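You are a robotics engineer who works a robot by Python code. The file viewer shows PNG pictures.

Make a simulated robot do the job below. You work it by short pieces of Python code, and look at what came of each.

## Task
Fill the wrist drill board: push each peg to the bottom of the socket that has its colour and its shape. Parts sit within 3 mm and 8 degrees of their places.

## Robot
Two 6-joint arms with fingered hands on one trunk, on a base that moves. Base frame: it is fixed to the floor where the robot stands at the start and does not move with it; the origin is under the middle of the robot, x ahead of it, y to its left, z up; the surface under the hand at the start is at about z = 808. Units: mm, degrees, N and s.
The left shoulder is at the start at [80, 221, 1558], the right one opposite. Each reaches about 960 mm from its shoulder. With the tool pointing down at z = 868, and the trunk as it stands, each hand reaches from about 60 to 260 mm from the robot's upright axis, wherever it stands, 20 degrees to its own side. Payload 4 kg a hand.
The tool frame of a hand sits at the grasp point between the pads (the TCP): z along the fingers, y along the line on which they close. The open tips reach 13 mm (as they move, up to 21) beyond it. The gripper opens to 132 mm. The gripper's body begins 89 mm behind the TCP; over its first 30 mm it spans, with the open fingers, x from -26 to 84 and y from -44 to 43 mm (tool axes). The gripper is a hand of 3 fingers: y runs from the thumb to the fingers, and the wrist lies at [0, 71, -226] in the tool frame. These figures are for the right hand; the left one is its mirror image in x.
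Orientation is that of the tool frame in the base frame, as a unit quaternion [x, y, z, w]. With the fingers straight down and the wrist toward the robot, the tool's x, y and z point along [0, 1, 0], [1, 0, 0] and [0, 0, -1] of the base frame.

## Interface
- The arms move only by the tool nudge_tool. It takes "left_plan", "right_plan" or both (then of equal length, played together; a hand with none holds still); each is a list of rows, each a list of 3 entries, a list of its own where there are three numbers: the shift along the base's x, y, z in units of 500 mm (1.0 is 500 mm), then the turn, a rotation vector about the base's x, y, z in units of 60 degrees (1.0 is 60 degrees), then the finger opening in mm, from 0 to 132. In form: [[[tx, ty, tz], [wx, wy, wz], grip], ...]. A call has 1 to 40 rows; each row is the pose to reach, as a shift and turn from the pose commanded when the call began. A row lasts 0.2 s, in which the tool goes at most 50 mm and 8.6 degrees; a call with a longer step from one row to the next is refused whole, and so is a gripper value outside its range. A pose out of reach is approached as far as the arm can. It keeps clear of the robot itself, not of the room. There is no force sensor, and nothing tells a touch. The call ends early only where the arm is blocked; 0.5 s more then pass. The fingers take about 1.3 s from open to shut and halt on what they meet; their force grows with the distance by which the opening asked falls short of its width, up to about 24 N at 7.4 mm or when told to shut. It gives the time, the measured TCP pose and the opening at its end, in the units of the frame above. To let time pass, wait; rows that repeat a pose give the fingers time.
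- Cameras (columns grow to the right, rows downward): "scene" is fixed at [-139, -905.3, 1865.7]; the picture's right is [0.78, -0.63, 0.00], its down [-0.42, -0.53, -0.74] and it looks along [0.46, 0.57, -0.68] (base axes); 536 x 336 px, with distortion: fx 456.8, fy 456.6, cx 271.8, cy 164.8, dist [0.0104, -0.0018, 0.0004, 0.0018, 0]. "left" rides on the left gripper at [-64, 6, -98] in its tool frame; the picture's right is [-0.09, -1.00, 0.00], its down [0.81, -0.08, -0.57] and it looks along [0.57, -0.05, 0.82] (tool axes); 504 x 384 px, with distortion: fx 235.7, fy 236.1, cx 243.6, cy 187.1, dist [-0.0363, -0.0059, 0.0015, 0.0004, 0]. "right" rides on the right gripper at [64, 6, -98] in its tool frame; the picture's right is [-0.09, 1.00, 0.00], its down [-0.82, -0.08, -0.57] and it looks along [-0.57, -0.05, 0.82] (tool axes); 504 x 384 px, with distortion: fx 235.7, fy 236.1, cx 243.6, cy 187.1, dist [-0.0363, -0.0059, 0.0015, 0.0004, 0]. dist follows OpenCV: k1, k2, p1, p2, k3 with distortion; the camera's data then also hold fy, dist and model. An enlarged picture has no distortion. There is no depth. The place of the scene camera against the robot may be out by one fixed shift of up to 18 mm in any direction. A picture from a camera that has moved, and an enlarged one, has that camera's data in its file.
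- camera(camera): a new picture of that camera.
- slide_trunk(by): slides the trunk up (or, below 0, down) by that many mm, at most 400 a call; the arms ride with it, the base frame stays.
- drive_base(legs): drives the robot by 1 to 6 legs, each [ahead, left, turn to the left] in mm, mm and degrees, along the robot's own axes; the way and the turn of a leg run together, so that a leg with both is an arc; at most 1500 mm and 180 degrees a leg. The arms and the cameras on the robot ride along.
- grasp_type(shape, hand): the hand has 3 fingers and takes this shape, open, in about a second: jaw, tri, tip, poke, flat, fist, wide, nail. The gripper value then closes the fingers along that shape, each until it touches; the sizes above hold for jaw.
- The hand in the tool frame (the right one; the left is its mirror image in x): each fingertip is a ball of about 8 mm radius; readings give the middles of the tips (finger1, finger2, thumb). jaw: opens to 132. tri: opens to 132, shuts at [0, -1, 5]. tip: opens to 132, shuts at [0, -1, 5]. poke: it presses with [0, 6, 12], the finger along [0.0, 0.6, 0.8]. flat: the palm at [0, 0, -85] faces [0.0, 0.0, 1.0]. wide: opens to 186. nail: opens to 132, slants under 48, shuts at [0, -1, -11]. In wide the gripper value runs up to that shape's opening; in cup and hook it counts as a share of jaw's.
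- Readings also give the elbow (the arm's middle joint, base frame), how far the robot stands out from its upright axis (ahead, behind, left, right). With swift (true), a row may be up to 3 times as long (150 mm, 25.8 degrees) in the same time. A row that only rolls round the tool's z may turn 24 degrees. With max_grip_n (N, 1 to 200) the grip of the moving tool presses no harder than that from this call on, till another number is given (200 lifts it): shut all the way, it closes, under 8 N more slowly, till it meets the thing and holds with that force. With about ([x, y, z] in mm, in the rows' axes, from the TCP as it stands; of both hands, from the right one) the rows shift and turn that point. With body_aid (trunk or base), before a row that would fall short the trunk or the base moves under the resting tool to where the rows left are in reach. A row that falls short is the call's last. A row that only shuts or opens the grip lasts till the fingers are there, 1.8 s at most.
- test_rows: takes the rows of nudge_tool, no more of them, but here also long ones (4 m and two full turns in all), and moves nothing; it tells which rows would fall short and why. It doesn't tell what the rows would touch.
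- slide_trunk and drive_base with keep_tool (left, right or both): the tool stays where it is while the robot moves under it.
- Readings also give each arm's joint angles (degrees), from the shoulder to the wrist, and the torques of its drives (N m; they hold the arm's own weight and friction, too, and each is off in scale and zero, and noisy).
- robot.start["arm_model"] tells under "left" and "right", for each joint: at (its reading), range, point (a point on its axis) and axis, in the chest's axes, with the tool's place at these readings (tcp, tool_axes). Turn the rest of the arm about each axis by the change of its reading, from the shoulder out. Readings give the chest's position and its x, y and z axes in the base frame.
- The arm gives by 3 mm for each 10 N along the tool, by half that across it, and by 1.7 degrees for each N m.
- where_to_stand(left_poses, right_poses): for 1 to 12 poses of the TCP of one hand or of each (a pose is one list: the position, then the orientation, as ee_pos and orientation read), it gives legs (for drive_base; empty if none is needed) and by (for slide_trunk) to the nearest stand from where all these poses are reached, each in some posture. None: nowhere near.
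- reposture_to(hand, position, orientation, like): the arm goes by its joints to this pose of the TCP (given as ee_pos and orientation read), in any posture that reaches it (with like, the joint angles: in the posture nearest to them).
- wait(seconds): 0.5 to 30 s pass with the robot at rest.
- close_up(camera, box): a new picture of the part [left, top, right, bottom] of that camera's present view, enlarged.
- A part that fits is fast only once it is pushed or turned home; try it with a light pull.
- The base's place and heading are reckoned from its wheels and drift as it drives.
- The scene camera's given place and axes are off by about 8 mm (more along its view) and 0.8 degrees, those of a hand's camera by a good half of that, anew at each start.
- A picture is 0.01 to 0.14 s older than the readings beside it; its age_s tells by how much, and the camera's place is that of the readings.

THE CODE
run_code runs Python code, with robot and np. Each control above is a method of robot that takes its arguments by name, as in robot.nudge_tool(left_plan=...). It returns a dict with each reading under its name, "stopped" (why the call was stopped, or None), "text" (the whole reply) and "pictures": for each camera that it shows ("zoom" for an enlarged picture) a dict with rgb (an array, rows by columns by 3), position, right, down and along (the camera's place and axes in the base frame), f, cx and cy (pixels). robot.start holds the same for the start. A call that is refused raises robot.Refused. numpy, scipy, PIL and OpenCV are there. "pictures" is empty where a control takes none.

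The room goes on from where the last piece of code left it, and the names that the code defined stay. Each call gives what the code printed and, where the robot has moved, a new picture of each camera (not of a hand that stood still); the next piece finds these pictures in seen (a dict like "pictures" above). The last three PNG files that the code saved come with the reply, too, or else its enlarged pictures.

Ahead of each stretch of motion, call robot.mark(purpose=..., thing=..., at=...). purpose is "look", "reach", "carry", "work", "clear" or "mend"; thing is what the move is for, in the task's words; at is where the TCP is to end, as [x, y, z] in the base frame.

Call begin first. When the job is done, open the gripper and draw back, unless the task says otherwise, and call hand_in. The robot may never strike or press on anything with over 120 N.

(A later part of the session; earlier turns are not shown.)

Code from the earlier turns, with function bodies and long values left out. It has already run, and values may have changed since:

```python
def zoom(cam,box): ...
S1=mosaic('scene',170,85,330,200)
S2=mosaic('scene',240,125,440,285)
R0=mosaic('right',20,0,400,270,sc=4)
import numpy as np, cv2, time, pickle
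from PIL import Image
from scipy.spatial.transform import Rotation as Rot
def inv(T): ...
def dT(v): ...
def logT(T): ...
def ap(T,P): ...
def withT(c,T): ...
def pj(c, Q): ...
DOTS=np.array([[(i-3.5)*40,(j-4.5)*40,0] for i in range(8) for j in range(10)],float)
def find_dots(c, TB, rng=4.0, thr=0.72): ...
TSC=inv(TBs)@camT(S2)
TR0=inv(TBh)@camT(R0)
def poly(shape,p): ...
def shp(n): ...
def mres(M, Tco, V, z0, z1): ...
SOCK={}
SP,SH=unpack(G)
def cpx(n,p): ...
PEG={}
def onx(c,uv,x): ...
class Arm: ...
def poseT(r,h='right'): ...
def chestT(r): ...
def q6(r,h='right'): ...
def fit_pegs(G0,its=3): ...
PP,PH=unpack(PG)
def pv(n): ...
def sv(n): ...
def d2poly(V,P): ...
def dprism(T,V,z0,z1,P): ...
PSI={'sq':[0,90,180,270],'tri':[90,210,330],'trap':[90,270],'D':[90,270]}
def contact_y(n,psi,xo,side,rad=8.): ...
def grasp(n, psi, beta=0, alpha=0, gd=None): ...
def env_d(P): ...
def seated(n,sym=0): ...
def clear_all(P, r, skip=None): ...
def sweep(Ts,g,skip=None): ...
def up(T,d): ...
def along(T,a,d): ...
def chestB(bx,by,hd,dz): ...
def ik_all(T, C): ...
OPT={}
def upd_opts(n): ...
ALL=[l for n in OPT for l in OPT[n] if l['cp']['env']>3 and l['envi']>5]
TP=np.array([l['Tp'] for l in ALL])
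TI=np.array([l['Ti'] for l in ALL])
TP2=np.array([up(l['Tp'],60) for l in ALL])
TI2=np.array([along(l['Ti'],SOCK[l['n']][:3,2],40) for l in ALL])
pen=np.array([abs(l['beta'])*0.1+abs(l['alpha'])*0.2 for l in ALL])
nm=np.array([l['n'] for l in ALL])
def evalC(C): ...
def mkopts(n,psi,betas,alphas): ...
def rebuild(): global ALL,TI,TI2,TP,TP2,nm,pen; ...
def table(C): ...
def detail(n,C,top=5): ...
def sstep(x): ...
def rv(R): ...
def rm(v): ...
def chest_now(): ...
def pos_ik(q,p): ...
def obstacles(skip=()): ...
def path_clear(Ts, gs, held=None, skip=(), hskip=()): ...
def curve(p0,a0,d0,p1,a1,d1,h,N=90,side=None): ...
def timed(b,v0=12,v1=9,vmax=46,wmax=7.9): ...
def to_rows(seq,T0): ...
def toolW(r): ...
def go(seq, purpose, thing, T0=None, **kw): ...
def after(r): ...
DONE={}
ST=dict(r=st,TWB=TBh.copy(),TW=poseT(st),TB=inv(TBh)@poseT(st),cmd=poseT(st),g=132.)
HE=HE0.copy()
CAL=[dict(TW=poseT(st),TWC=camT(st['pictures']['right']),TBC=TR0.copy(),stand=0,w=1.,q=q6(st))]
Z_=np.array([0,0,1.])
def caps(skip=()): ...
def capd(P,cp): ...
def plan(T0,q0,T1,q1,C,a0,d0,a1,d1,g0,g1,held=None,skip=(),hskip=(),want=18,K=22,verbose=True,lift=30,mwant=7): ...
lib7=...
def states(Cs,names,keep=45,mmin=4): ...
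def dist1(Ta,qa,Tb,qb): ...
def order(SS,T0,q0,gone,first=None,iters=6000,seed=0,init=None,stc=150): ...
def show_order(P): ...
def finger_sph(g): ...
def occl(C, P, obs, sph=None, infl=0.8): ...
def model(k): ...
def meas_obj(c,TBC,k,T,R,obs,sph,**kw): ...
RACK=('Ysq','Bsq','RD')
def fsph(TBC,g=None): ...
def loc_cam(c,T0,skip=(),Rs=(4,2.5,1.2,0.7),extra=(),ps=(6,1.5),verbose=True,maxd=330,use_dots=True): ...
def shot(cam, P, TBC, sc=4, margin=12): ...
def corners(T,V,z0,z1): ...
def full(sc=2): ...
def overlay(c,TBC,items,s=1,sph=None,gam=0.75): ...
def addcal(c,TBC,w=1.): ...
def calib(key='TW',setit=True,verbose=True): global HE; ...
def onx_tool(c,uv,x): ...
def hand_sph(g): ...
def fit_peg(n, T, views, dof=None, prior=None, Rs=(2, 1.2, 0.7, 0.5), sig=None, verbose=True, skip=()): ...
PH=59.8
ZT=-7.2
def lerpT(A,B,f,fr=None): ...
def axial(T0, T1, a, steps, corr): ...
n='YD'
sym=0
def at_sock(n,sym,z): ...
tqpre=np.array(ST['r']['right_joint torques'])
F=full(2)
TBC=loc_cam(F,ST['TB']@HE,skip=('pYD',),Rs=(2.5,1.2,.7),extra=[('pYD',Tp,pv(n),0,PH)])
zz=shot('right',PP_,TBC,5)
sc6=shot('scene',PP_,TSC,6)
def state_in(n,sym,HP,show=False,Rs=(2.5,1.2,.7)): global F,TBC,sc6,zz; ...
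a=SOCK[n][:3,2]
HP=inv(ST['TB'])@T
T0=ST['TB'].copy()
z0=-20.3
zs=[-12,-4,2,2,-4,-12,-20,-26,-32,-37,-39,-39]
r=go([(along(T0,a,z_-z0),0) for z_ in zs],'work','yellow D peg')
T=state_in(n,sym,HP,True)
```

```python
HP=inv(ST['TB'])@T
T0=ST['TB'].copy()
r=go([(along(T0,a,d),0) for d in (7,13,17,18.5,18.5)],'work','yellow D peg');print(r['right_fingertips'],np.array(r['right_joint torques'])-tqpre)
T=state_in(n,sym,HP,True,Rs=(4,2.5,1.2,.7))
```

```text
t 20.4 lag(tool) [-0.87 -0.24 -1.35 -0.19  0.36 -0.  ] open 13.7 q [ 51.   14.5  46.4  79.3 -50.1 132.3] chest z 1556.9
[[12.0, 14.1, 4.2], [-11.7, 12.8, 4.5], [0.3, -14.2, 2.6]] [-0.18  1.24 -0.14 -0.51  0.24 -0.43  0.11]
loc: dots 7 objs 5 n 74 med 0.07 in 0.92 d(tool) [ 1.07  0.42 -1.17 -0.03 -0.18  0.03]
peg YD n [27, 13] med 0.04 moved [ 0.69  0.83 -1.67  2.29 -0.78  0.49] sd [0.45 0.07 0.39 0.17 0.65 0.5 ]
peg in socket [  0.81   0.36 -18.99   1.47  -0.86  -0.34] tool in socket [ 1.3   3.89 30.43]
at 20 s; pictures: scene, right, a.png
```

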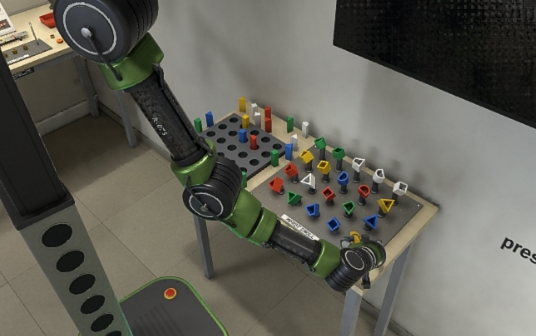

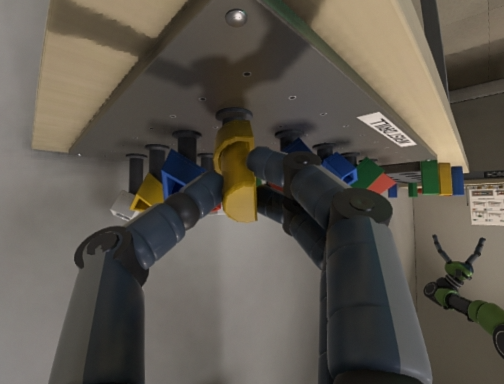

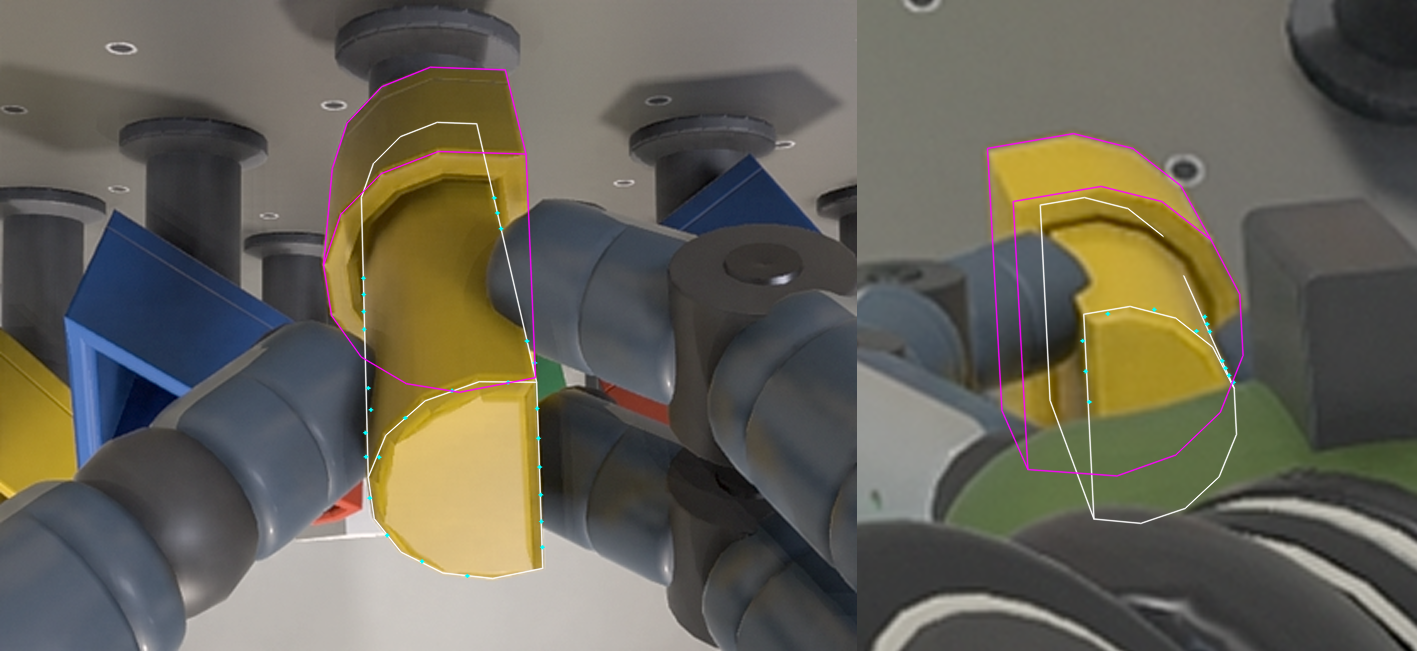

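```python
HP=inv(ST['TB'])@T
T0=ST['TB'].copy()
r=go([(along(T0,a,d),0) for d in (-4,-7.5)],'work','yellow D peg');print(r['right_fingertips'],np.array(r['right_joint torques'])-tqpre)
T=state_in(n,sym,HP,True)
DEPTH=23.
DONE['YD']=seated('YD',0)
print(calib())
def build_opts(names):
    for n in names:
        OPT[n]=[]
        for psi in PSI[shp(n)]:
            flat=shp(n)=='sq' or psi==270 and shp(n)!='tri'
            OPT[n]+=mkopts(n,psi,[0,-10,10,-20,20] if flat else [0,-10,10],(0,-7,7))
        if shp(n)=='D':
            for psi in (0,180): OPT[n]+=mkopts(n,psi,[0,-10,10,-15,15,-20,20],[0])
        upd_opts(n)
t=time.time()
OPT={};build_opts([n for n in PEG if n not in DONE]);rebuild()
for l in ALL: l['ci']=sweep([along(l['Ti'],SOCK[l['n']][:3,2],d) for d in (0,20,40)],l['o'],l['n'])
print(time.time()-t)
for n in OPT: print(n,[(l['psi'],round(l['cp']['env']),[(k,round(v)) for k,v in l['cp'].items() if v<6 and k!='env']) for l in OPT[n] if l['beta']==0 and l['alpha']==0 and l['sym']==0])
```

```text
t 21.4 lag(tool) [ 0.96  1.11 -4.89 -0.09  0.24  0.07] open 13.6 q [ 50.5  15.1  44.6  80.5 -49.5 130.9] chest z 1557.9
[[12.0, 14.1, 4.2], [-11.7, 12.8, 4.5], [0.3, -14.2, 2.6]] [-1.46 -2.19 -0.1  -2.23 -0.59 -0.47 -0.12]
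loc: dots 5 objs 5 n 67 med 0.07 in 0.93 d(tool) [-0.06 -0.7  -1.05  0.06 -0.14 -0.01]
peg YD n [25, 11] med 0.04 moved [ 0.59 -0.03  1.33 -0.26  0.6   0.17] sd [0.5  0.08 0.41 0.18 0.86 0.55]
peg in socket [  1.73   0.3  -21.75   1.38  -0.19  -0.19] tool in socket [ 2.03  3.88 26.34]
TW HE [ 5.19  4.47 -0.57  0.19 -0.1   0.11] TWB [ 616.56 -247.89  809.37   -0.01   -0.      7.12] rms [0.23 0.31 0.4  0.03 0.05 0.01]
[[ 0.4   0.22  0.07  0.    0.06 -0.01]
 [-0.22  0.2   0.03 -0.01 -0.04  0.01]
 [ 0.01  0.16  0.48 -0.02 -0.05 -0.  ]
 [-0.07 -0.52 -0.64  0.05  0.02  0.01]]
28.16638684272766
Ytri [(90, -45, []), (210, 20, []), (330, -17, [])]
Wsq [(0, -47, [('pRtrap', 1)]), (90, -11, [('pYtri', 2), ('pWtrap', 3)]), (180, 21, []), (270, -5, [('pRtrap', 5), ('pWtrap', -4)])]
Rtrap [(90, -43, [('pWsq', 0)]), (270, 16, [('pWsq', -5)])]
Wtrap [(90, 4, [('pRtri', -5), ('pYsq', -2)]), (270, 16, [('pRtri', 6), ('pYsq', -8)])]
Rtri [(90, 4, []), (210, 16, [('pWtrap', -8)]), (330, 16, [])]
Gtri [(90, -64, []), (210, -25, []), (330, -13, [])]
WD [(90, -98, []), (270, -30, []), (0, -58, []), (180, -42, [('pGtri', 6)])]
Wtri [(90, -13, [('pBtrap', -5)]), (210, 16, []), (330, 20, [('iGD', 3)])]
Btrap [(90, 16, []), (270, 15, [])]
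Gsq [(0, 15, []), (90, 16, [('pBtrap', 0)]), (180, 16, []), (270, 16, [('pBtrap', 3)])]
GD [(90, 16, []), (270, 15, []), (0, 17, []), (180, 20, [])]
Ytrap [(90, 16, []), (270, 15, [])]
BD [(90, 17, []), (270, 19, []), (0, 18, []), (180, 17, [])]
Rsq [(0, 16, [('pBD', 4)]), (90, 16, []), (180, 16, []), (270, 15, [])]
Gtrap [(90, 16, []), (270, 15, [])]
Btri [(90, 16, []), (210, 17, [('pGtrap', -1)]), (330, 16, [])]
Ysq [(0, 15, [('pWtrap', 5)]), (90, 15, [('pWtrap', -8)]), (180, 15, []), (270, 15, [('pWtrap', 0)])]
Bsq [(0, 15, [('pRD', -6)]), (90, 15, []), (180, 15, [('pRD', -5)]), (270, 15, [])]
RD [(90, 15, []), (270, 15, []), (0, 15, [('pBsq', -5)]), (180, 15, [('pBsq', -6)])]
at 21 s; pictures: scene, right, a.png
```

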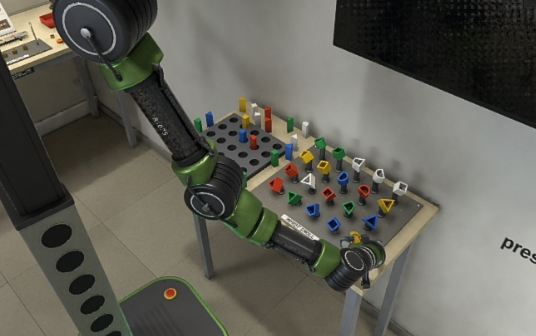

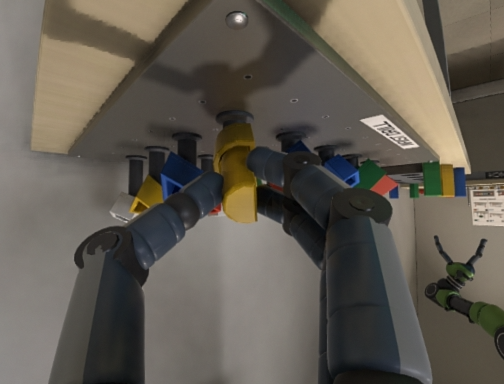

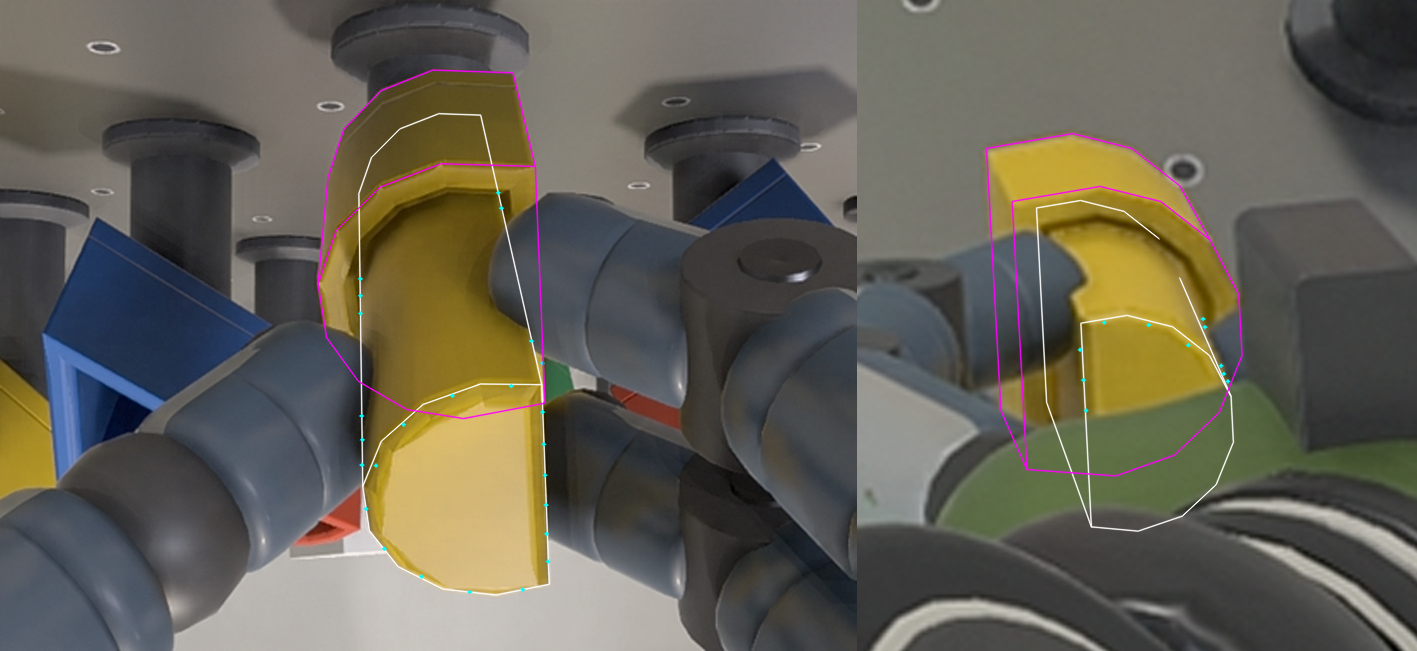

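```python
t=time.time()
for n in ('Gtri','WD','Wtrap'):
    print(n,[(l['psi'],l['beta'],l['alpha'],l['sym'],round(l['cp']['env']),round(l['envi'])) for l in OPT[n] if l['cp']['env']>-3 and l['envi']>0])
CH0=dT([-579.8,328.3,-807.8,0,0,-7.2]); CH0=inv(CH0)@chest_now(); print(logT(CH0))
SS=states([chest_now(),chestB(-390,350,-7.2,0),chestB(-390,350,-7.2,-40)],list(OPT));print({n:len(v) for n,v in SS.items()},time.time()-t)
if all(SS.values()):
    c,ORD=order(SS,ST['TB'],q6(ST['r']),['YD'],iters=30000);print(c,time.time()-t);show_order(ORD)
```

```text
Gtri [(210, -10, 0, 0, 14, 41), (210, -10, 0, 120, 14, 35), (210, -10, 0, 240, 14, 35), (210, -10, -7, 0, 17, 43), (210, -10, -7, 120, 17, 37), (210, -10, -7, 240, 17, 34), (210, -10, 7, 0, 7, 40), (210, -10, 7, 120, 7, 31), (210, -10, 7, 240, 7, 37)]
WD [(180, -10, 0, 0, -3, 25), (180, -15, 0, 0, 7, 18), (180, -20, 0, 0, 8, 12)]
Wtrap [(90, 0, 0, 0, 4, 9), (90, 0, -7, 0, 13, 6), (270, 10, 0, 0, 16, 34), (270, 10, -7, 0, 19, 37), (270, 10, 7, 0, 13, 31), (270, 20, 0, 0, 14, 58), (270, 20, -7, 0, 13, 59), (270, 20, 7, 0, 11, 55)]
[   6.52   -3.61 1557.67   -0.01    0.17   -0.14]
{'Ytri': 0, 'Wsq': 38, 'Rtrap': 8, 'Wtrap': 12, 'Rtri': 44, 'Gtri': 10, 'WD': 12, 'Wtri': 44, 'Btrap': 38, 'Gsq': 66, 'GD': 12, 'Ytrap': 5, 'BD': 66, 'Rsq': 66, 'Gtrap': 14, 'Btri': 42, 'Ysq': 44, 'Bsq': 66, 'RD': 42} 2.8873178958892822
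at 21 s; pictures: none, as the robot has not moved
```

```python
res=[]
keepn=['Ytri','Rtrap','Wtrap','Gtri','WD','Gtrap','GD','Ytrap','Wsq']
ALL0=ALL; sel=[i for i,l in enumerate(ALL0) if l['n'] in keepn]
sv_=(ALL,TP,TI,TP2,TI2,pen,nm); ALL=[ALL0[i] for i in sel];TP,TI,TP2,TI2,pen,nm=[x[sel] for x in sv_[1:]]
for bx in (-440,-410,-380,-350,-320):
  for by in (300,340,380,420,460):
    for dz in (25,0,-25,-50,-80):
        q,mp,mi=evalC(chestB(bx,by,-7.2,dz)); m=np.minimum(mp.max(1),mi.max(1))
        res.append((bx,by,dz,{n:round((np.minimum(m,10)-pen)[nm==n].max()) for n in keepn}))
ALL,TP,TI,TP2,TI2,pen,nm=sv_
for r_ in sorted(res,key=lambda r:-sum(v for k,v in r[3].items() if k!='Ytrap'))[:12]: print(r_)
print()
for r_ in sorted(res,key=lambda r:-sum(r[3].values()))[:6]: print(r_)
print('start',table(chest_now()))
```

```text
(-350, 380, 0, {'Ytri': 7, 'Rtrap': 10, 'Wtrap': 10, 'Gtri': 9, 'WD': 7, 'Gtrap': 7, 'GD': 7, 'Ytrap': 3, 'Wsq': 10})
(-320, 380, 0, {'Ytri': 9, 'Rtrap': 10, 'Wtrap': 10, 'Gtri': 8, 'WD': 6, 'Gtrap': 7, 'GD': 7, 'Ytrap': 4, 'Wsq': 10})
(-320, 420, 0, {'Ytri': 9, 'Rtrap': 10, 'Wtrap': 10, 'Gtri': 9, 'WD': 7, 'Gtrap': 6, 'GD': 7, 'Ytrap': 5, 'Wsq': 9})
(-380, 380, -25, {'Ytri': 7, 'Rtrap': 10, 'Wtrap': 10, 'Gtri': 9, 'WD': 7, 'Gtrap': 3, 'GD': 6, 'Ytrap': -1, 'Wsq': 10})
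(-350, 420, -25, {'Ytri': 10, 'Rtrap': 10, 'Wtrap': 10, 'Gtri': 9, 'WD': 7, 'Gtrap': 2, 'GD': 5, 'Ytrap': 0, 'Wsq': 9})
(-350, 380, -25, {'Ytri': 9, 'Rtrap': 10, 'Wtrap': 10, 'Gtri': 7, 'WD': 7, 'Gtrap': 2, 'GD': 6, 'Ytrap': -1, 'Wsq': 10})
(-320, 380, 25, {'Ytri': -1, 'Rtrap': 10, 'Wtrap': 10, 'Gtri': 9, 'WD': 7, 'Gtrap': 7, 'GD': 8, 'Ytrap': 6, 'Wsq': 9})
(-320, 380, -25, {'Ytri': 10, 'Rtrap': 10, 'Wtrap': 10, 'Gtri': 5, 'WD': 4, 'Gtrap': 2, 'GD': 6, 'Ytrap': 0, 'Wsq': 10})
(-320, 420, -25, {'Ytri': 9, 'Rtrap': 10, 'Wtrap': 10, 'Gtri': 7, 'WD': 4, 'Gtrap': 2, 'GD': 5, 'Ytrap': 1, 'Wsq': 9})
(-380, 420, -50, {'Ytri': 10, 'Rtrap': 10, 'Wtrap': 10, 'Gtri': 8, 'WD': 7, 'Gtrap': -2, 'GD': 2, 'Ytrap': -5, 'Wsq': 10})
(-380, 380, -50, {'Ytri': 9, 'Rtrap': 10, 'Wtrap': 10, 'Gtri': 7, 'WD': 7, 'Gtrap': -2, 'GD': 3, 'Ytrap': -5, 'Wsq': 10})
(-350, 340, -50, {'Ytri': 9, 'Rtrap': 10, 'Wtrap': 10, 'Gtri': 5, 'WD': 5, 'Gtrap': -1, 'GD': 4, 'Ytrap': -5, 'Wsq': 10})

(-320, 420, 0, {'Ytri': 9, 'Rtrap': 10, 'Wtrap': 10, 'Gtri': 9, 'WD': 7, 'Gtrap': 6, 'GD': 7, 'Ytrap': 5, 'Wsq': 9})
(-320, 380, 0, {'Ytri': 9, 'Rtrap': 10, 'Wtrap': 10, 'Gtri': 8, 'WD': 6, 'Gtrap': 7, 'GD': 7, 'Ytrap': 4, 'Wsq': 10})
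(-350, 380, 0, {'Ytri': 7, 'Rtrap': 10, 'Wtrap': 10, 'Gtri': 9, 'WD': 7, 'Gtrap': 7, 'GD': 7, 'Ytrap': 3, 'Wsq': 10})
(-320, 380, 25, {'Ytri': -1, 'Rtrap': 10, 'Wtrap': 10, 'Gtri': 9, 'WD': 7, 'Gtrap': 7, 'GD': 8, 'Ytrap': 6, 'Wsq': 9})
(-350, 420, -25, {'Ytri': 10, 'Rtrap': 10, 'Wtrap': 10, 'Gtri': 9, 'WD': 7, 'Gtrap': 2, 'GD': 5, 'Ytrap': 0, 'Wsq': 9})
(-380, 380, -25, {'Ytri': 7, 'Rtrap': 10, 'Wtrap': 10, 'Gtri': 9, 'WD': 7, 'Gtrap': 3, 'GD': 6, 'Ytrap': -1, 'Wsq': 10})
start {'Ytri': -30, 'Wsq': -30, 'Rtrap': -30, 'Wtrap': -30, 'Rtri': -30, 'Gtri': -31, 'WD': -33, 'Wtri': -30, 'Btrap': 6, 'Gsq': 10, 'GD': -6, 'Ytrap': 4, 'BD': 10, 'Rsq': 10, 'Gtrap': -30, 'Btri': -30, 'Ysq': -30, 'Bsq': 9, 'RD': 10}
at 21 s; pictures: none, as the robot has not moved
```

```python
def stand(sx,sy,hd):
    v=Rot.from_euler('z',hd,degrees=True).apply([80,-221,0]); return sx-v[0],sy-v[1],hd
def legclear(bx,by,hd):
    o=[]
    for L in ([-178,515],[-178,552],[-143,515],[-178,-200]):
        q_=np.abs(ap(inv(dT([bx,by,0,0,0,hd])),[*L,0])[:2])-190; o.append(np.linalg.norm(np.maximum(q_,0))+min(q_.max(),0)-100)
    return round(min(o))
far=['Ytri','Wsq','Rtrap','Wtrap','Rtri','Gtri','WD','Wtri','Gtrap','Btri','Ysq','GD']
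for sx,sy in ((-330,150),(-310,160),(-290,160),(-310,190),(-290,190)):
  for hd in (20,30):
    for dz in (0,-20):
        s_=stand(sx,sy,hd); tb=table(chestB(*s_,dz)); print((sx,sy,hd,dz),np.round(s_),'leg',legclear(*s_),{k:v for k,v in tb.items() if v<9})
L=robot.camera(camera='left')['pictures']['left']
zl=zoom('left',[300,130,504,330]); Image.fromarray(np.clip(255*(zl['rgb']/255.)**.6,0,255).astype(np.uint8)).resize((1008,766)).save('a.png')
```

```text
(-330, 150, 20, 0) [-481.  330.   20.] leg 58 {'Ytri': -30, 'WD': -33, 'GD': 7, 'Ytrap': 3, 'Gtrap': 7}
(-330, 150, 20, -20) [-481.  330.   20.] leg 58 {'Ytri': 5, 'WD': 7, 'GD': 6, 'Ytrap': 0, 'Gtrap': 3}
(-330, 150, 30, 0) [-510.  301.   30.] leg 104 {'Ytri': -30, 'WD': -33, 'GD': 7, 'Ytrap': 3, 'Gtrap': 7, 'Bsq': 5}
(-330, 150, 30, -20) [-510.  301.   30.] leg 104 {'Ytri': 4, 'WD': 7, 'GD': 6, 'Ytrap': 0, 'Gtrap': 3, 'Btri': 7, 'Bsq': 5}
(-310, 160, 20, 0) [-461.  340.   20.] leg 35 {'Ytri': 7, 'WD': 7, 'GD': 7, 'Ytrap': 3, 'Gtrap': 7, 'Bsq': 8}
(-310, 160, 20, -20) [-461.  340.   20.] leg 35 {'WD': 7, 'GD': 6, 'Ytrap': 0, 'BD': 8, 'Gtrap': 3, 'Bsq': 8}
(-310, 160, 30, 0) [-490.  311.   30.] leg 82 {'Ytri': 8, 'WD': 7, 'Btrap': 8, 'GD': 7, 'Ytrap': 3, 'Gtrap': 7, 'Bsq': 1}
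(-310, 160, 30, -20) [-490.  311.   30.] leg 82 {'WD': 7, 'Btrap': 8, 'GD': 6, 'Ytrap': 0, 'BD': 8, 'Gtrap': 3, 'Btri': 7, 'Bsq': 1}
(-290, 160, 20, 0) [-441.  340.   20.] leg 17 {'WD': 7, 'Btrap': 8, 'GD': 7, 'Ytrap': 4, 'BD': 8, 'Gtrap': 6, 'Bsq': 6}
(-290, 160, 20, -20) [-441.  340.   20.] leg 17 {'Gtri': 7, 'WD': 6, 'Btrap': 8, 'GD': 6, 'Ytrap': 1, 'BD': 8, 'Gtrap': 3, 'Bsq': 6}
(-290, 160, 30, 0) [-470.  311.   30.] leg 64 {'WD': 7, 'Btrap': 6, 'GD': 7, 'Ytrap': 4, 'BD': 8, 'Gtrap': 6, 'Btri': 8, 'Bsq': -3}
(-290, 160, 30, -20) [-470.  311.   30.] leg 64 {'Gtri': 7, 'WD': 6, 'Btrap': 6, 'GD': 6, 'Ytrap': 1, 'BD': 8, 'Gtrap': 3, 'Btri': 6, 'Bsq': -3}
(-310, 190, 20, 0) [-461.  370.   20.] leg 25 {'Wsq': 8, 'WD': -33, 'GD': 7, 'Ytrap': 4, 'Gtrap': 6, 'Bsq': 8}
(-310, 190, 20, -20) [-461.  370.   20.] leg 25 {'WD': 1, 'Btrap': 8, 'GD': 6, 'Ytrap': 1, 'Gtrap': 3, 'Bsq': 8}
(-310, 190, 30, 0) [-490.  341.   30.] leg 67 {'Wsq': 8, 'WD': -33, 'Btrap': 6, 'GD': 7, 'Ytrap': 4, 'Gtrap': 6, 'Btri': 8, 'Bsq': 0}
(-310, 190, 30, -20) [-490.  341.   30.] leg 67 {'WD': 1, 'Btrap': 6, 'GD': 6, 'Ytrap': 1, 'Gtrap': 3, 'Btri': 8, 'Bsq': 0}
(-290, 190, 20, 0) [-441.  370.   20.] leg 6 {'WD': 7, 'Btrap': 8, 'GD': 7, 'Ytrap': 5, 'Gtrap': 6, 'Bsq': 6}
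(-290, 190, 20, -20) [-441.  370.   20.] leg 6 {'Gtri': 8, 'WD': 7, 'Btrap': 8, 'GD': 6, 'Ytrap': 1, 'BD': 8, 'Gtrap': 3, 'Bsq': 6}
(-290, 190, 30, 0) [-470.  341.   30.] leg 49 {'WD': -33, 'Btrap': 5, 'GD': 7, 'Ytrap': 5, 'Gtrap': 6, 'Btri': 8, 'Bsq': -4}
(-290, 190, 30, -20) [-470.  341.   30.] leg 49 {'Gtri': 8, 'WD': 7, 'Btrap': 3, 'GD': 6, 'Ytrap': 1, 'BD': 8, 'Gtrap': 3, 'Btri': 6, 'Bsq': -4}
at 21 s; pictures: a.png
```

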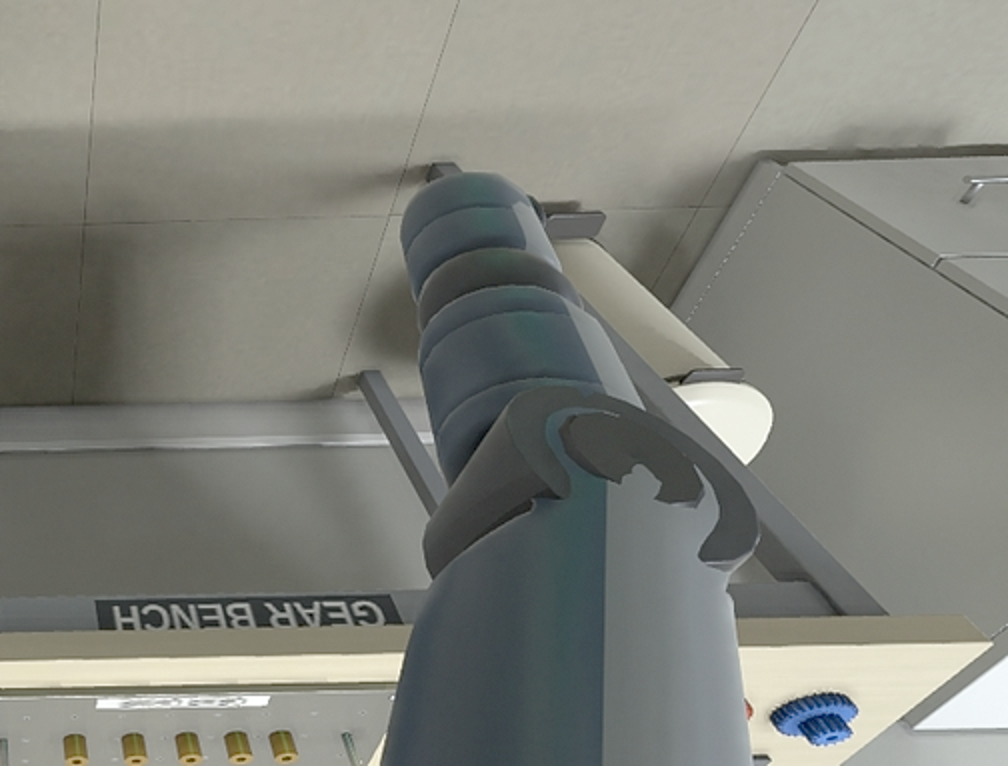

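```python
STAND1=(-478,311,30)
t=time.time()
SS=states([chest_now(),chestB(*STAND1,0)],list(OPT));print({n:len(v) for n,v in SS.items()},time.time()-t)
best=None
for seed in (0,1):
    c,O=order(SS,ST['TB'],q6(ST['r']),['YD'],iters=30000,seed=seed);print(c,time.time()-t)
    if best is None or c<best[0]: best=(c,O)
ORD=best[1];show_order(ORD)
```

```text
{'Ytri': 8, 'Wsq': 20, 'Rtrap': 4, 'Wtrap': 16, 'Rtri': 22, 'Gtri': 4, 'WD': 4, 'Wtri': 22, 'Btrap': 10, 'Gsq': 44, 'GD': 4, 'Ytrap': 7, 'BD': 44, 'Rsq': 44, 'Gtrap': 3, 'Btri': 8, 'Ysq': 22, 'Bsq': 22, 'RD': 24} 1.3329298496246338
26101.495529138036 13.611578702926636
26135.328941084226 26.50462770462036
Bsq st 0 psi 270 b 0 a 7 sym 0 m 13 [-42  31  32 136  25  59] [ 42  -5  63 117 -50  75] env 14 29 [] []
RD st 0 psi 0 b 10 a 0 sym 0 m 14 [-30  28  38  43 -44  93] [ 27  37  24  62 -82  33] env 14 72 ['Bsq'] []
Btrap st 0 psi 270 b 20 a -7 sym 0 m 13 [-14  36  23  43 -63  40] [ 15  -6  87  -9 -70 -68] env 13 37 [] ['Ytrap']
BD st 0 psi 270 b 0 a 0 sym 0 m 25 [-58  17  56 -40 -81 -75] [ -4  17  64 -44 -65 -78] env 19 82 [] []
Wsq st 1 psi 180 b 0 a 0 sym 0 m 9 [-15  27  42 -44 -60 -91] [  78   25   55   11  -61 -162] env 21 34 [] []
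Rtri st 1 psi 330 b 0 a 0 sym 0 m 21 [  -4    4   73  -24  -43 -142] [ -75  -34   90  -65  -84 -111] env 16 35 [] []
Ytrap st 1 psi 270 b 20 a -7 sym 0 m 7 [ -49  -23   98  -39  -62 -135] [  20  -14  101   -4 -102   15] env 13 68 [] []
Gtri st 1 psi 210 b -10 a 0 sym 240 m 12 [ -1  24  44 -35 -92 -39] [ 65 -42 108  18 -65  11] env 14 35 [] []
Rsq st 1 psi 90 b 0 a 0 sym 0 m 9 [-27   0  79  35 -98  61] [ 75 -18 103   2 -97 -31] env 16 58 [] []
Ysq st 1 psi 180 b 0 a 0 sym 0 m 5 [-17  28  40 -27 -98 -41] [ 18 -18  98 -60 -80 -66] env 15 75 [] []
Ytri st 1 psi 210 b -10 a 0 sym 0 m 9 [-19  34  28 -48 -56 -69] [  93   12   67   28  -58 -163] env 25 69 [] []
Wtri st 1 psi 210 b 0 a 0 sym 0 m 26 [   8    0   79  -40  -64 -103] [ 10 -35  99 -83 -59 -54] env 16 56 [] []
GD st 1 psi 180 b 10 a 0 sym 0 m 8 [-30 -28 101 -42 -80 -91] [  20    3   86    7 -101   65] env 20 25 [] []
Wtrap st 1 psi 90 b 0 a 0 sym 0 m 22 [  3  23  48  39 -83  68] [  44    1   89  -38  -74 -103] env 4 9 ['Rtri', 'Ysq'] []
Rtrap st 1 psi 270 b 0 a 0 sym 0 m 22 [-10  32  32 -42 -73 -70] [  3 -25 104  -4 -85  66] env 16 48 ['Wsq'] []
Gtrap st 1 psi 90 b -10 a -7 sym 0 m 9 [-25  15  60  32 -57 132] [  89   -7   92    4 -100  -44] env 17 56 [] []
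WD st 1 psi 180 b -15 a 0 sym 0 m 13 [  6  18  53 -39 -89 -41] [ 76  35  31  52 -95  83] env 7 18 ['Gtri'] []
Gsq st 1 psi 0 b 0 a 0 sym 0 m 22 [ 26 -15  93  41 -69  97] [ 43   0  92  26 -88  82] env 15 13 [] []
Btri st 1 psi 330 b 0 a 0 sym 120 m 8 [-21  13  62  36 -51 117] [  96   23   49   -2 -100  -80] env 16 52 [] []
at 21 s; pictures: none, as the robot has not moved
```

```python
lib7=lib7.replace("for a in (0,1):\n                for b in (0,1):","for a in (0,):\n                for b in (0,):").replace("45*pen[i]","80*pen[i]").replace("10*max(0,12-min","25*max(0,12-min")
open('lib7.py','w').write(lib7);exec(lib7)
SS=states([chest_now(),chestB(*STAND1,0)],list(OPT));print({n:len(v) for n,v in SS.items()})
best=None
for seed in (0,1,2):
    c,O=order(SS,ST['TB'],q6(ST['r']),['YD'],iters=30000,seed=seed);print(c)
    if best is None or c<best[0]: best=(c,O)
ORD=best[1];show_order(ORD)
```

```text
{'Ytri': 2, 'Wsq': 6, 'Rtrap': 2, 'Wtrap': 4, 'Rtri': 10, 'Gtri': 2, 'WD': 1, 'Wtri': 12, 'Btrap': 4, 'Gsq': 26, 'GD': 2, 'Ytrap': 3, 'BD': 12, 'Rsq': 44, 'Gtrap': 2, 'Btri': 4, 'Ysq': 22, 'Bsq': 16, 'RD': 6}
27082.668088090297
27151.57934706863
27135.37784840213
Ytrap st 0 psi 270 b 0 a -7 sym 0 m 5 [-39   3  76   8 -47 165] [-27  42  19 -16 -85  40] env 13 69 [] []
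Bsq st 0 psi 270 b 0 a 7 sym 270 m 17 [ -42   31   32  -44  -25 -121] [ 23  -9  85 -19 -42 -78] env 14 41 [] []
BD st 0 psi 270 b 0 a 0 sym 0 m 25 [-58  17  56 -40 -81 -75] [ -4  17  64 -44 -65 -78] env 19 82 [] []
Ytri st 1 psi 210 b -10 a 0 sym 0 m 9 [-19  34  28 -48 -56 -69] [  93   12   67   28  -58 -163] env 25 69 [] []
RD st 1 psi 270 b 0 a 0 sym 0 m 17 [ -13  -10   88  -37  -58 -113] [ 88  -4  85  57 -63 118] env 15 76 [] []
Gtrap st 1 psi 90 b -10 a -7 sym 0 m 9 [-25  15  60  32 -57 132] [  89   -7   92    4 -100  -44] env 17 56 [] []
Gtri st 1 psi 210 b -10 a 0 sym 240 m 12 [ -1  24  44 -35 -92 -39] [ 65 -42 108  18 -65  11] env 14 35 [] []
Rsq st 1 psi 90 b 0 a 0 sym 0 m 9 [-27   0  79  35 -98  61] [ 75 -18 103   2 -97 -31] env 16 58 [] []
Ysq st 1 psi 180 b 0 a 0 sym 0 m 5 [-17  28  40 -27 -98 -41] [ 18 -18  98 -60 -80 -66] env 15 75 [] []
WD st 1 psi 180 b -15 a 0 sym 0 m 13 [  6  18  53 -39 -89 -41] [ 76  35  31  52 -95  83] env 7 18 ['Gtri'] []
Wtri st 1 psi 330 b 0 a 0 sym 0 m 26 [ 26   2  77  41 -71  94] [ 68 -35 105  53 -62  41] env 20 62 [] ['GD']
Gsq st 1 psi 0 b 0 a 0 sym 0 m 22 [ 26 -15  93  41 -69  97] [ 43   0  92  26 -88  82] env 15 13 [] []
Btrap st 1 psi 270 b 0 a 7 sym 0 m 5 [  32    4   72   40 -101   58] [ 87 -37 105 -19 -38 -79] env 18 41 [] ['GD']
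Wsq st 1 psi 180 b 0 a 0 sym 0 m 9 [-15  27  42 -44 -60 -91] [  78   25   55   11  -61 -162] env 21 34 [] []
Rtri st 1 psi 330 b 0 a 0 sym 0 m 21 [  -4    4   73  -24  -43 -142] [ -75  -34   90  -65  -84 -111] env 16 35 [] []
GD st 1 psi 180 b 10 a 0 sym 0 m 8 [-30 -28 101 -42 -80 -91] [  20    3   86    7 -101   65] env 20 25 [] []
Wtrap st 1 psi 90 b 0 a 0 sym 0 m 22 [  3  23  48  39 -83  68] [  44    1   89  -38  -74 -103] env 4 9 ['Rtri', 'Ysq'] []
Rtrap st 1 psi 270 b 0 a 0 sym 0 m 22 [-10  32  32 -42 -73 -70] [  3 -25 104  -4 -85  66] env 16 48 ['Wsq'] []
Btri st 1 psi 330 b 0 a 0 sym 120 m 8 [-21  13  62  36 -51 117] [  96   23   49   -2 -100  -80] env 16 52 [] []
at 21 s; pictures: none, as the robot has not moved
```

```python
lib12=r'''
def add_view(c,TBC,skip=(),extra=(),R=0.9,scene=False,maxd=420,sph='auto'):
    obs=obstacles(skip); sph=fsph(TBC) if isinstance(sph,str) else sph; H,W=c['rgb'].shape[:2]; B=[]
    for k,To,V,z0,z1 in obs:
        if k[0]=='i': continue
        Q=ap(inv(TBC)@To,[0,0,(z0+z1)/2])
        if Q[2]<30 or (np.linalg.norm(Q)>maxd and not scene): continue
        u=pj(c,Q)
        if u[0]<-60 or u[1]<-60 or u[0]>W+60 or u[1]>H+60: continue
        M=meas_obj(c,TBC,k,To,R,obs+list(extra),sph,step=5)
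        if M is not None: M['w']=M['w']*min(1,(c['f']/Q[2]/2.5))**.7*(0.6 if k[1]=='W' else 1); B.append((k,M))
    D=find_dots(withT(c,TBC),np.eye(4),1.5,0.75); P=np.zeros((0,3));uv=np.zeros((0,2))
    if D:
        P=DOTS[[d[0] for d in D]];uv=np.array([d[1] for d in D]); kk=occl(TBC[:3,3],P,obs+list(extra),sph,2.5); P=P[kk];uv=uv[kk]
    VIEWS.append(dict(T=TBC.copy(),B=B,P=P,uv=uv,c={k:c[k] for k in('f','cx','cy')},scene=scene,cal=None)); return VIEWS[-1]
def ba(its=3,shapes=True,verbose=True):
    global TSC,ZT,PH,SH
    hv=[v for v in VIEWS if not v['scene']]; vi={id(v):6*(i+1) for i,v in enumerate(hv)}; o=6*(len(hv)+1); oi={}
    for n in SOCK: oi['s'+n]=o;o+=6
    for n in PEG: oi['p'+n]=o;o+=6
    si={}
    for kd,D in (('s',SP),('p',PP)):
        for s in ('sq','tri','trap','D'): si[kd+s]=o;o+=len(D[s])
    si['sH']=o;si['pH']=o+1;si['z']=o+2;N=o+3; e=1e-3; piv=dT([0,0,150,0,0,0]); dts=[dT(np.eye(6)[j]*e) for j in range(6)]; cds=[piv@d@inv(piv) for d in dts]; ps=dT([0,0,1400,0,0,0]); sds=[ps@d@inv(ps) for d in dts]
    for it in range(its):
        Hh=np.zeros((N,N));g=np.zeros(N);allr=[]
        def acc(idx,J,r,rob=True):
            w=1/(1+(r/0.15)**2) if rob else np.ones(len(r)); idx=np.array(idx); Hh[np.ix_(idx,idx)]+=(J*w[:,None]).T@J; g[idx]+=J.T@(w*r)
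        for v in VIEWS:
            T=TSC if v['scene'] else v['T']; i0=0 if v['scene'] else vi[id(v)]; iT=inv(T); iTs=[inv(T@d) for d in (sds if v['scene'] else cds)]
            for k,M in v['B']:
                n=k[1:];s=shp(n);so=k[0]=='s'; To=SOCK[n] if so else PEG[n]; p=np.array((SP if so else PP)[s],float); h=SH if so else PH
                fn=lambda t,T2,V,h:M['w']*mres(M,t@T2,V,-h if so else 0,0 if so else h); V=poly(s,p); r=fn(iT,To,V,h)
                J=[fn(t,To,V,h) for t in iTs]+[fn(iT,To@d,V,h) for d in dts]; idx=list(range(i0,i0+6))+list(range(oi[k],oi[k]+6))
                if shapes:
                    J+=[fn(iT,To,poly(s,p+e*np.eye(len(p))[j]),h) for j in range(len(p))]+[fn(iT,To,V,h+e)]; idx+=list(range(si[k[0]+s],si[k[0]+s]+len(p)))+[si[k[0]+'H']]
                acc(idx,(np.array(J).T-r[:,None])/e,r); allr.append(r)
            if len(v['P']):
                def fd(t): Q=ap(t,v['P']); return ((pj(v['c'],Q)-v['uv'])*Q[:,2:]/v['c']['f']).ravel()*2.5
                r=fd(iT); acc(range(i0,i0+6),(np.array([fd(t) for t in iTs]).T-r[:,None])/e,r)
        for n in PEG:
            i=oi['p'+n];T=PEG[n]; w=0.02 if n in RACK else 5; zz_=T[:3,:3].T@[0,0,1]
            acc([i+2,si['z']],np.array([[w,-w]]),np.array([w*(T[2,3]-ZT)]),False); w=0.1 if n in RACK else 5
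            acc([i+3,i+4],w*np.eye(2),w*np.degrees([zz_[1],-zz_[0]]),False)
        d=np.full(N,0.01); d[si['sD']+2]=1e4
        dx=-np.linalg.solve(Hh+np.diag(d),g); TSC=TSC@ps@dT(dx[:6])@inv(ps)
        for v in hv:
            v['T']=v['T']@piv@dT(dx[vi[id(v)]:vi[id(v)]+6])@inv(piv)
            if v['cal'] is not None: CAL[v['cal']]['TBC']=v['T']
        for n in SOCK: SOCK[n]=SOCK[n]@dT(dx[oi['s'+n]:oi['s'+n]+6]); PEG[n]=PEG[n]@dT(dx[oi['p'+n]:oi['p'+n]+6])
        for kd,D in (('s',SP),('p',PP)):
            for s in D: D[s]=np.array(D[s])+dx[si[kd+s]:si[kd+s]+len(D[s])]
        SH+=dx[si['sH']];PH+=dx[si['pH']];ZT+=dx[si['z']]
    for n in DONE: DONE[n]=seated(n,SYMD.get(n,0))
    if verbose: print('BA med %.3f'%np.median(np.abs(np.concatenate(allr))),'ZT %.2f PH %.2f SH %.2f'%(ZT,PH,SH),{k:np.round(v,2).tolist() for k,v in PP.items()},{k:np.round(v,2).tolist() for k,v in SP.items()})
def look(skip=(),extra=(),Rs=(4,2.5,1.2,.7),store=True,cal=True):
    global F,TBC
    F=full(2); TBC=loc_cam(F,ST['TB']@HE,skip=skip,Rs=Rs,extra=extra); ST['TB']=TBC@inv(HE)
    if store:
        v=add_view(F,TBC,skip,extra)
        if cal: addcal(F,TBC); v['cal']=len(CAL)-1
        ba(2,False,False); TBC=v['T']; ST['TB']=TBC@inv(HE)
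def pair_pic(n,T,Ms,items=(),s=1.6):
    a_=overlay(zz,TBC,[('p'+n,T,pv(n),0,PH,Ms[0])]+list(items),s); h=a_.shape[0]
    b_=overlay(sc6,TSC,[('p'+n,T,pv(n),0,PH,Ms[1] if len(Ms)>1 else None)]+list(items),3)
    u=(pj(sc6,ap(inv(TSC)@T,[0,0,20]))*3).astype(int);y0=int(np.clip(u[1]-h//2,0,b_.shape[0]-h));x0=int(np.clip(u[0]-240,0,b_.shape[1]-480))
    return np.hstack([a_,b_[y0:y0+h,x0:x0+480]])
def ikq(T,q0=None):
    qq,mm=ik_all(T[None],chest_now()); return qq[0,0],mm[0,0]
def check(seq):
    T0=ST['TB']
    tx=robot.test_rows(right_plan=to_rows(seq[:40],T0))['text'].split('\n')[0]
    if 'every row is in reach' not in tx: print(tx); return False
    return True
def release(n):
    g=min(CUR['o']+6,40); go([(ST['TB'],g)],'clear',nice(n))
def nice(n): return {'R':'red','G':'green','B':'blue','Y':'yellow','W':'white'}[n[0]]+' '+{'sq':'square','tri':'triangle','trap':'trapezoid','D':'D'}[n[1:]]+' peg'
def set_cur(n,psi,beta,alpha,sym,gd=None):
    Gt,w,o=grasp(n,psi,beta,alpha,gd); return dict(n=n,psi=psi,beta=beta,alpha=alpha,sym=sym,G=Gt,w=w,o=o)
PRE=34.
def plan_reach(cur,a0,d0=20,**kw):
    n=cur['n']; T1=up(PEG[n]@cur['G'],PRE); q1,m=ikq(T1)
    b=plan(ST['TB'],q6(ST['r']),T1,q1,chest_now(),a0,d0,Z_,4,ST['g'],cur['o'],**kw); return b,timed(b)
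def at_pre():
    global zz,sc6
    n=CUR['n']; look(); P=corners(*model('p'+n)); zz=shot('right',P,TBC,4); sc6=shot('scene',P,TSC,6)
    T,Ms=fit_peg(n,PEG[n],[(zz,TBC,1),(sc6,TSC,.6)],dof=None if n in RACK else [0,1,5],Rs=(1.5,.8,.5)); CUR['T']=T
    Tg=T@CUR['G']; print('tool vs target',logT(inv(up(Tg,PRE))@ST['TB']))
    cl=path_clear(np.array([up(Tg,d) for d in (0,8,16,24)]),[CUR['o']]*4,skip=('p'+n,)); print('clear',sorted((round(float(d.min()),1),k) for k,d in cl.items())[:3])
    return pair_pic(n,T,Ms)
def pick():
    global zz,sc6
    n=CUR['n']; Tg=CUR['T']@CUR['G']; Ts=axial(ST['TB'],Tg,Z_,[.3,.7,1,1],[1,1,1,1])
    r=go([(T,CUR['o']) for T in Ts]+[(Tg,0)],'reach',nice(n)); print(r['right_fingertips'],'w %.1f'%CUR['w'])
    look(skip=('p'+n,),extra=[('p'+n,CUR['T'],pv(n),0,PH)],Rs=(2.5,1.2,.7),cal=False); print('tool vs target',logT(inv(Tg)@ST['TB']))
    P=corners(CUR['T'],pv(n),0,PH); zz=shot('right',P,TBC,5); sc6=shot('scene',P,TSC,6)
    T,Ms=fit_peg(n,CUR['T'],[(zz,TBC,1),(sc6,TSC,.6)],Rs=(3.5,2.5,1.2,.7,.5),sig=np.array([3,3,1,5,5,8.])); CUR['HP']=inv(ST['TB'])@T
    print('in hand',logT(CUR['HP']@CUR['G'])); return pair_pic(n,T,Ms)
GAP=9.
def plan_carry(d0=14,**kw):
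    n=CUR['n'];HP=CUR['HP']; T1=at_sock(n,CUR['sym'],GAP)@inv(HP); q1,m=ikq(T1); q2,m2=ikq(at_sock(n,CUR['sym'],-DEPTH-3)@inv(HP)); print('margins %.0f %.0f'%(m,m2))
    b=plan(ST['TB'],q6(ST['r']),T1,q1,chest_now(),Z_,d0,SOCK[n][:3,2],5,0,0,held=(n,HP),skip=('p'+n,),**kw); return b,timed(b)
def at_mouth():
    global zz,sc6
    n=CUR['n'];HP=CUR['HP']; look(skip=('p'+n,),extra=[('p'+n,ST['TB']@HP,pv(n),0,PH)]); Tp=ST['TB']@HP
    P=np.r_[corners(Tp,pv(n),0,PH),corners(*model('s'+n))]; zz=shot('right',P,TBC,5);sc6=shot('scene',P,TSC,6)
    T,Ms=fit_peg(n,Tp,[(zz,TBC,1),(sc6,TSC,.6)],Rs=(1.5,1,.6,.5),sig=np.array([.6,.6,.4,1.5,1.5,2])); CUR['HP']=inv(ST['TB'])@T; CUR['T']=T
    print('peg in socket',logT(inv(at_sock(n,CUR['sym'],0))@T)); return pair_pic(n,T,Ms,[('s'+n,*model('s'+n))])
def insert(over=3.):
    global zz,sc6
    n=CUR['n'];HP=CUR['HP'];sym=CUR['sym']; a=SOCK[n][:3,2]; ze=-DEPTH-over; Tend=at_sock(n,sym,ze)@inv(HP); z0=logT(inv(at_sock(n,sym,0))@CUR['T'])[2]
    zs=np.array([min(5,z0-1),1,-3,-9,-16,-22,ze]); Ts=axial(ST['TB'],Tend,a,(z0-zs)/(z0-ze),[1]*7); tq=np.array(ST['r']['right_joint torques']); lag0=logT(inv(ST['cmd'])@ST['TW'])
    r=go([(T,0) for T in Ts],'work',nice(n)); print('dtq',np.array(r['right_joint torques'])-tq,'give',(logT(inv(ST['cmd'])@ST['TW'])-lag0)[:3])
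    return in_socket(Tend)
def in_socket(Tend=None):
    global zz,sc6
    n=CUR['n'];HP=CUR['HP'];sym=CUR['sym']
    look(skip=('p'+n,),extra=[('p'+n,ST['TB']@HP,pv(n),0,PH)],Rs=(3,2,1.2,.7),store=False); Tp=ST['TB']@HP
    if Tend is not None: print('tool vs target',logT(inv(Tend)@ST['TB']))
    P=np.r_[corners(Tp,pv(n),0,PH),corners(*model('s'+n))]; zz=shot('right',P,TBC,5);sc6=shot('scene',P,TSC,6)
    T,Ms=fit_peg(n,Tp,[(zz,TBC,1),(sc6,TSC,.6)],Rs=(1.5,1,.6,.5),sig=np.array([.4,.4,1,1,1,2])); CUR['T']=T; v=logT(inv(at_sock(n,sym,0))@T); CUR['v']=v
    print('PEG IN SOCKET',v); return pair_pic(n,T,Ms,[('s'+n,*model('s'+n))])
def done():
    n=CUR['n']; SYMD[n]=CUR['sym']; DONE[n]=seated(n,CUR['sym']); release(n)
def sv_(im,name='a.png'): Image.fromarray(im).save(name)
'''
open('lib12.py','w').write(lib12);exec(lib12)
SYMD={'YD':0};VIEWS=[];CUR=set_cur('YD',270,0,0,0)
for k in PP: PP[k]=np.array(PP[k],float)
for k in SP: SP[k]=np.array(SP[k],float)
D_=DONE;DONE={}
hs0=hand_sph(132); hs0=np.c_[ap(TR0@inv(HE),hs0[:,:3]),hs0[:,3]]
add_view(S1,TSC,scene=True,sph=hs0,R=1.3);add_view(S2,TSC,scene=True,sph=hs0,R=1.3);add_view(R0,TR0,sph=hs0[:30])['cal']=0
DONE=D_
add_view(F,TBC)
t=time.time();ba(4);print(time.time()-t)
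for n in RACK: print(n,logT(PEG[n]))
def build_opts(names):
    for n in names:
        OPT[n]=[]
        for psi in PSI[shp(n)]:
            flat=shp(n)=='sq' or psi==270 and shp(n)!='tri'
            OPT[n]+=mkopts(n,psi,[0,-10,10,-20,20] if flat else [0,-10,10],(-4,2,-9))
        if shp(n)=='D':
            for psi in (0,180): OPT[n]+=mkopts(n,psi,[0,-10,10,-15,15,-20,20],[-4,0])
        upd_opts(n)
def rebuild(ci=True):
    global ALL,TP,TI,TP2,TI2,pen,nm
    ALL=[l for n in OPT if n not in DONE for l in OPT[n] if l['cp']['env']>3 and l['envi']>5]
    TP=np.array([l['Tp'] for l in ALL]);TI=np.array([l['Ti'] for l in ALL])
    TP2=np.array([up(l['Tp'],60) for l in ALL]);TI2=np.array([along(l['Ti'],SOCK[l['n']][:3,2],40) for l in ALL])
    pen=np.array([abs(l['beta'])*0.1+abs(l['alpha']+4)*0.2+(0.7 if shp(l['n'])=='D' and l['psi'] in(0,180) else 0) for l in ALL]); nm=np.array([l['n'] for l in ALL])
    for l in ALL:
        if 'ci' not in l: l['ci']=sweep([along(l['Ti'],SOCK[l['n']][:3,2],d) for d in (0,20,40)],l['o'],l['n'])
OPT={};build_opts([n for n in PEG if n not in DONE]);rebuild()
SS=states([chest_now(),chestB(*STAND1,0)],list(OPT));print({n:len(v) for n,v in SS.items()})
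c,ORD=min((order(SS,ST['TB'],q6(ST['r']),['YD'],iters=25000,seed=s) for s in (0,1,2)),key=lambda x:x[0]);print(c);show_order(ORD)
```

```text
BA med 0.050 ZT -7.47 PH 60.07 SH 28.86 {'sq': [18.88], 'tri': [26.53], 'trap': [23.8, 10.89, 20.81], 'D': [12.4, 4.19]} {'sq': [27.89], 'tri': [42.38], 'trap': [36.0, 17.46, 29.98], 'D': [12.35, 4.23, 4.6]}
0.9998345375061035
Ysq [ 56.92 453.79  -6.94   0.14  -0.01 -89.01]
Bsq [ -7.33 401.75  -7.16   0.93   0.15 -79.85]
RD [ -6.35 351.32  -7.76   1.51  -0.14 -99.37]
{'Ytri': 2, 'Wsq': 7, 'Rtrap': 2, 'Wtrap': 3, 'Rtri': 12, 'Gtri': 2, 'WD': 2, 'Wtri': 12, 'Btrap': 5, 'Gsq': 30, 'GD': 4, 'Ytrap': 3, 'BD': 12, 'Rsq': 44, 'Gtrap': 2, 'Btri': 5, 'Ysq': 22, 'Bsq': 16, 'RD': 9}
26221.881434578652
Rsq st 0 psi 0 b -10 a -4 sym 0 m 31 [-46  27  41  40 -54 117] [ 16   6  75  49 -74  65] env 16 64 [] []
Btrap st 0 psi 270 b 20 a -4 sym 0 m 9 [-13  38  19  46 -65  36] [ 13  -6  88 -12 -72 -65] env 14 38 [] ['Ytrap']
Gsq st 0 psi 270 b 0 a -4 sym 0 m 15 [ -27   23   49  -29  -44 -130] [ -13   35   38  -34  -37 -151] env 18 41 ['Btrap'] []
Bsq st 0 psi 270 b 0 a 2 sym 270 m 16 [ -41   35   26  -37  -25 -127] [ 27  -8  84  -9 -40 -89] env 16 40 [] []
BD st 0 psi 270 b 0 a -4 sym 0 m 26 [-56  17  58 -37 -80 -78] [ -2  17  65 -38 -63 -82] env 18 84 [] []
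WD st 1 psi 180 b -15 a -4 sym 0 m 13 [  7  16  58 -37 -86 -44] [ 74  34  36  49 -96  86] env 8 10 [] []
Gtrap st 1 psi 90 b -10 a -4 sym 0 m 7 [-24  13  62  35 -56 130] [  88   -6   91    2 -103  -43] env 16 57 [] []
Ysq st 1 psi 180 b 0 a -4 sym 0 m 6 [-15  24  47 -25 -97 -43] [ 21 -19 100 -56 -76 -69] env 14 76 [] []
Ytri st 1 psi 210 b -10 a -4 sym 0 m 6 [-17  34  29 -43 -55 -74] [  93   15   63   30  -61 -166] env 22 68 [] []
Wsq st 1 psi 180 b 0 a -4 sym 0 m 8 [-13  28  41 -39 -60 -95] [  78   29   48   13  -62 -164] env 18 28 [] []
Rtri st 1 psi 330 b 0 a -4 sym 0 m 22 [  -3    7   71  -20  -46 -146] [ -66  -33   90  -65  -80 -116] env 18 34 [] []
Ytrap st 1 psi 270 b 20 a -4 sym 0 m 4 [ -51  -25   98  -42  -60 -131] [  21  -12   99   -4 -105   15] env 14 68 [] []
RD st 1 psi 180 b -15 a -4 sym 0 m 5 [ -17   -3   81  -31 -101  -28] [  80   -9   93    2  -51 -121] env 13 74 ['Bsq'] []
Gtri st 1 psi 210 b -10 a -4 sym 240 m 14 [  1  21  50 -33 -90 -41] [ 59 -43 108  17 -57  16] env 15 34 [] []
GD st 1 psi 0 b 10 a -4 sym 0 m 7 [  20  -29  102   26 -100   28] [  4  13  61 -68 -94 -98] env 20 45 [] []
Rtrap st 1 psi 270 b 0 a -4 sym 0 m 25 [ -8  31  35 -38 -72 -73] [ -1 -25 102  -7 -82  71] env 12 45 ['Wsq'] []
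Wtrap st 1 psi 90 b 0 a -4 sym 0 m 23 [  1  22  50  36 -81  71] [  46    2   89  -33  -74 -106] env 14 7 ['Rtri', 'Ysq'] []
Wtri st 1 psi 210 b 0 a -4 sym 0 m 25 [  10    1   78  -35  -65 -107] [ 17 -36 101 -80 -52 -60] env 18 57 [] []
Btri st 1 psi 210 b 0 a 2 sym 240 m 9 [-35  22  48 -44 -75 -78] [  95   23   49   -3 -101  -80] env 18 53 ['Gtrap'] []
at 21 s; pictures: none, as the robot has not moved
```

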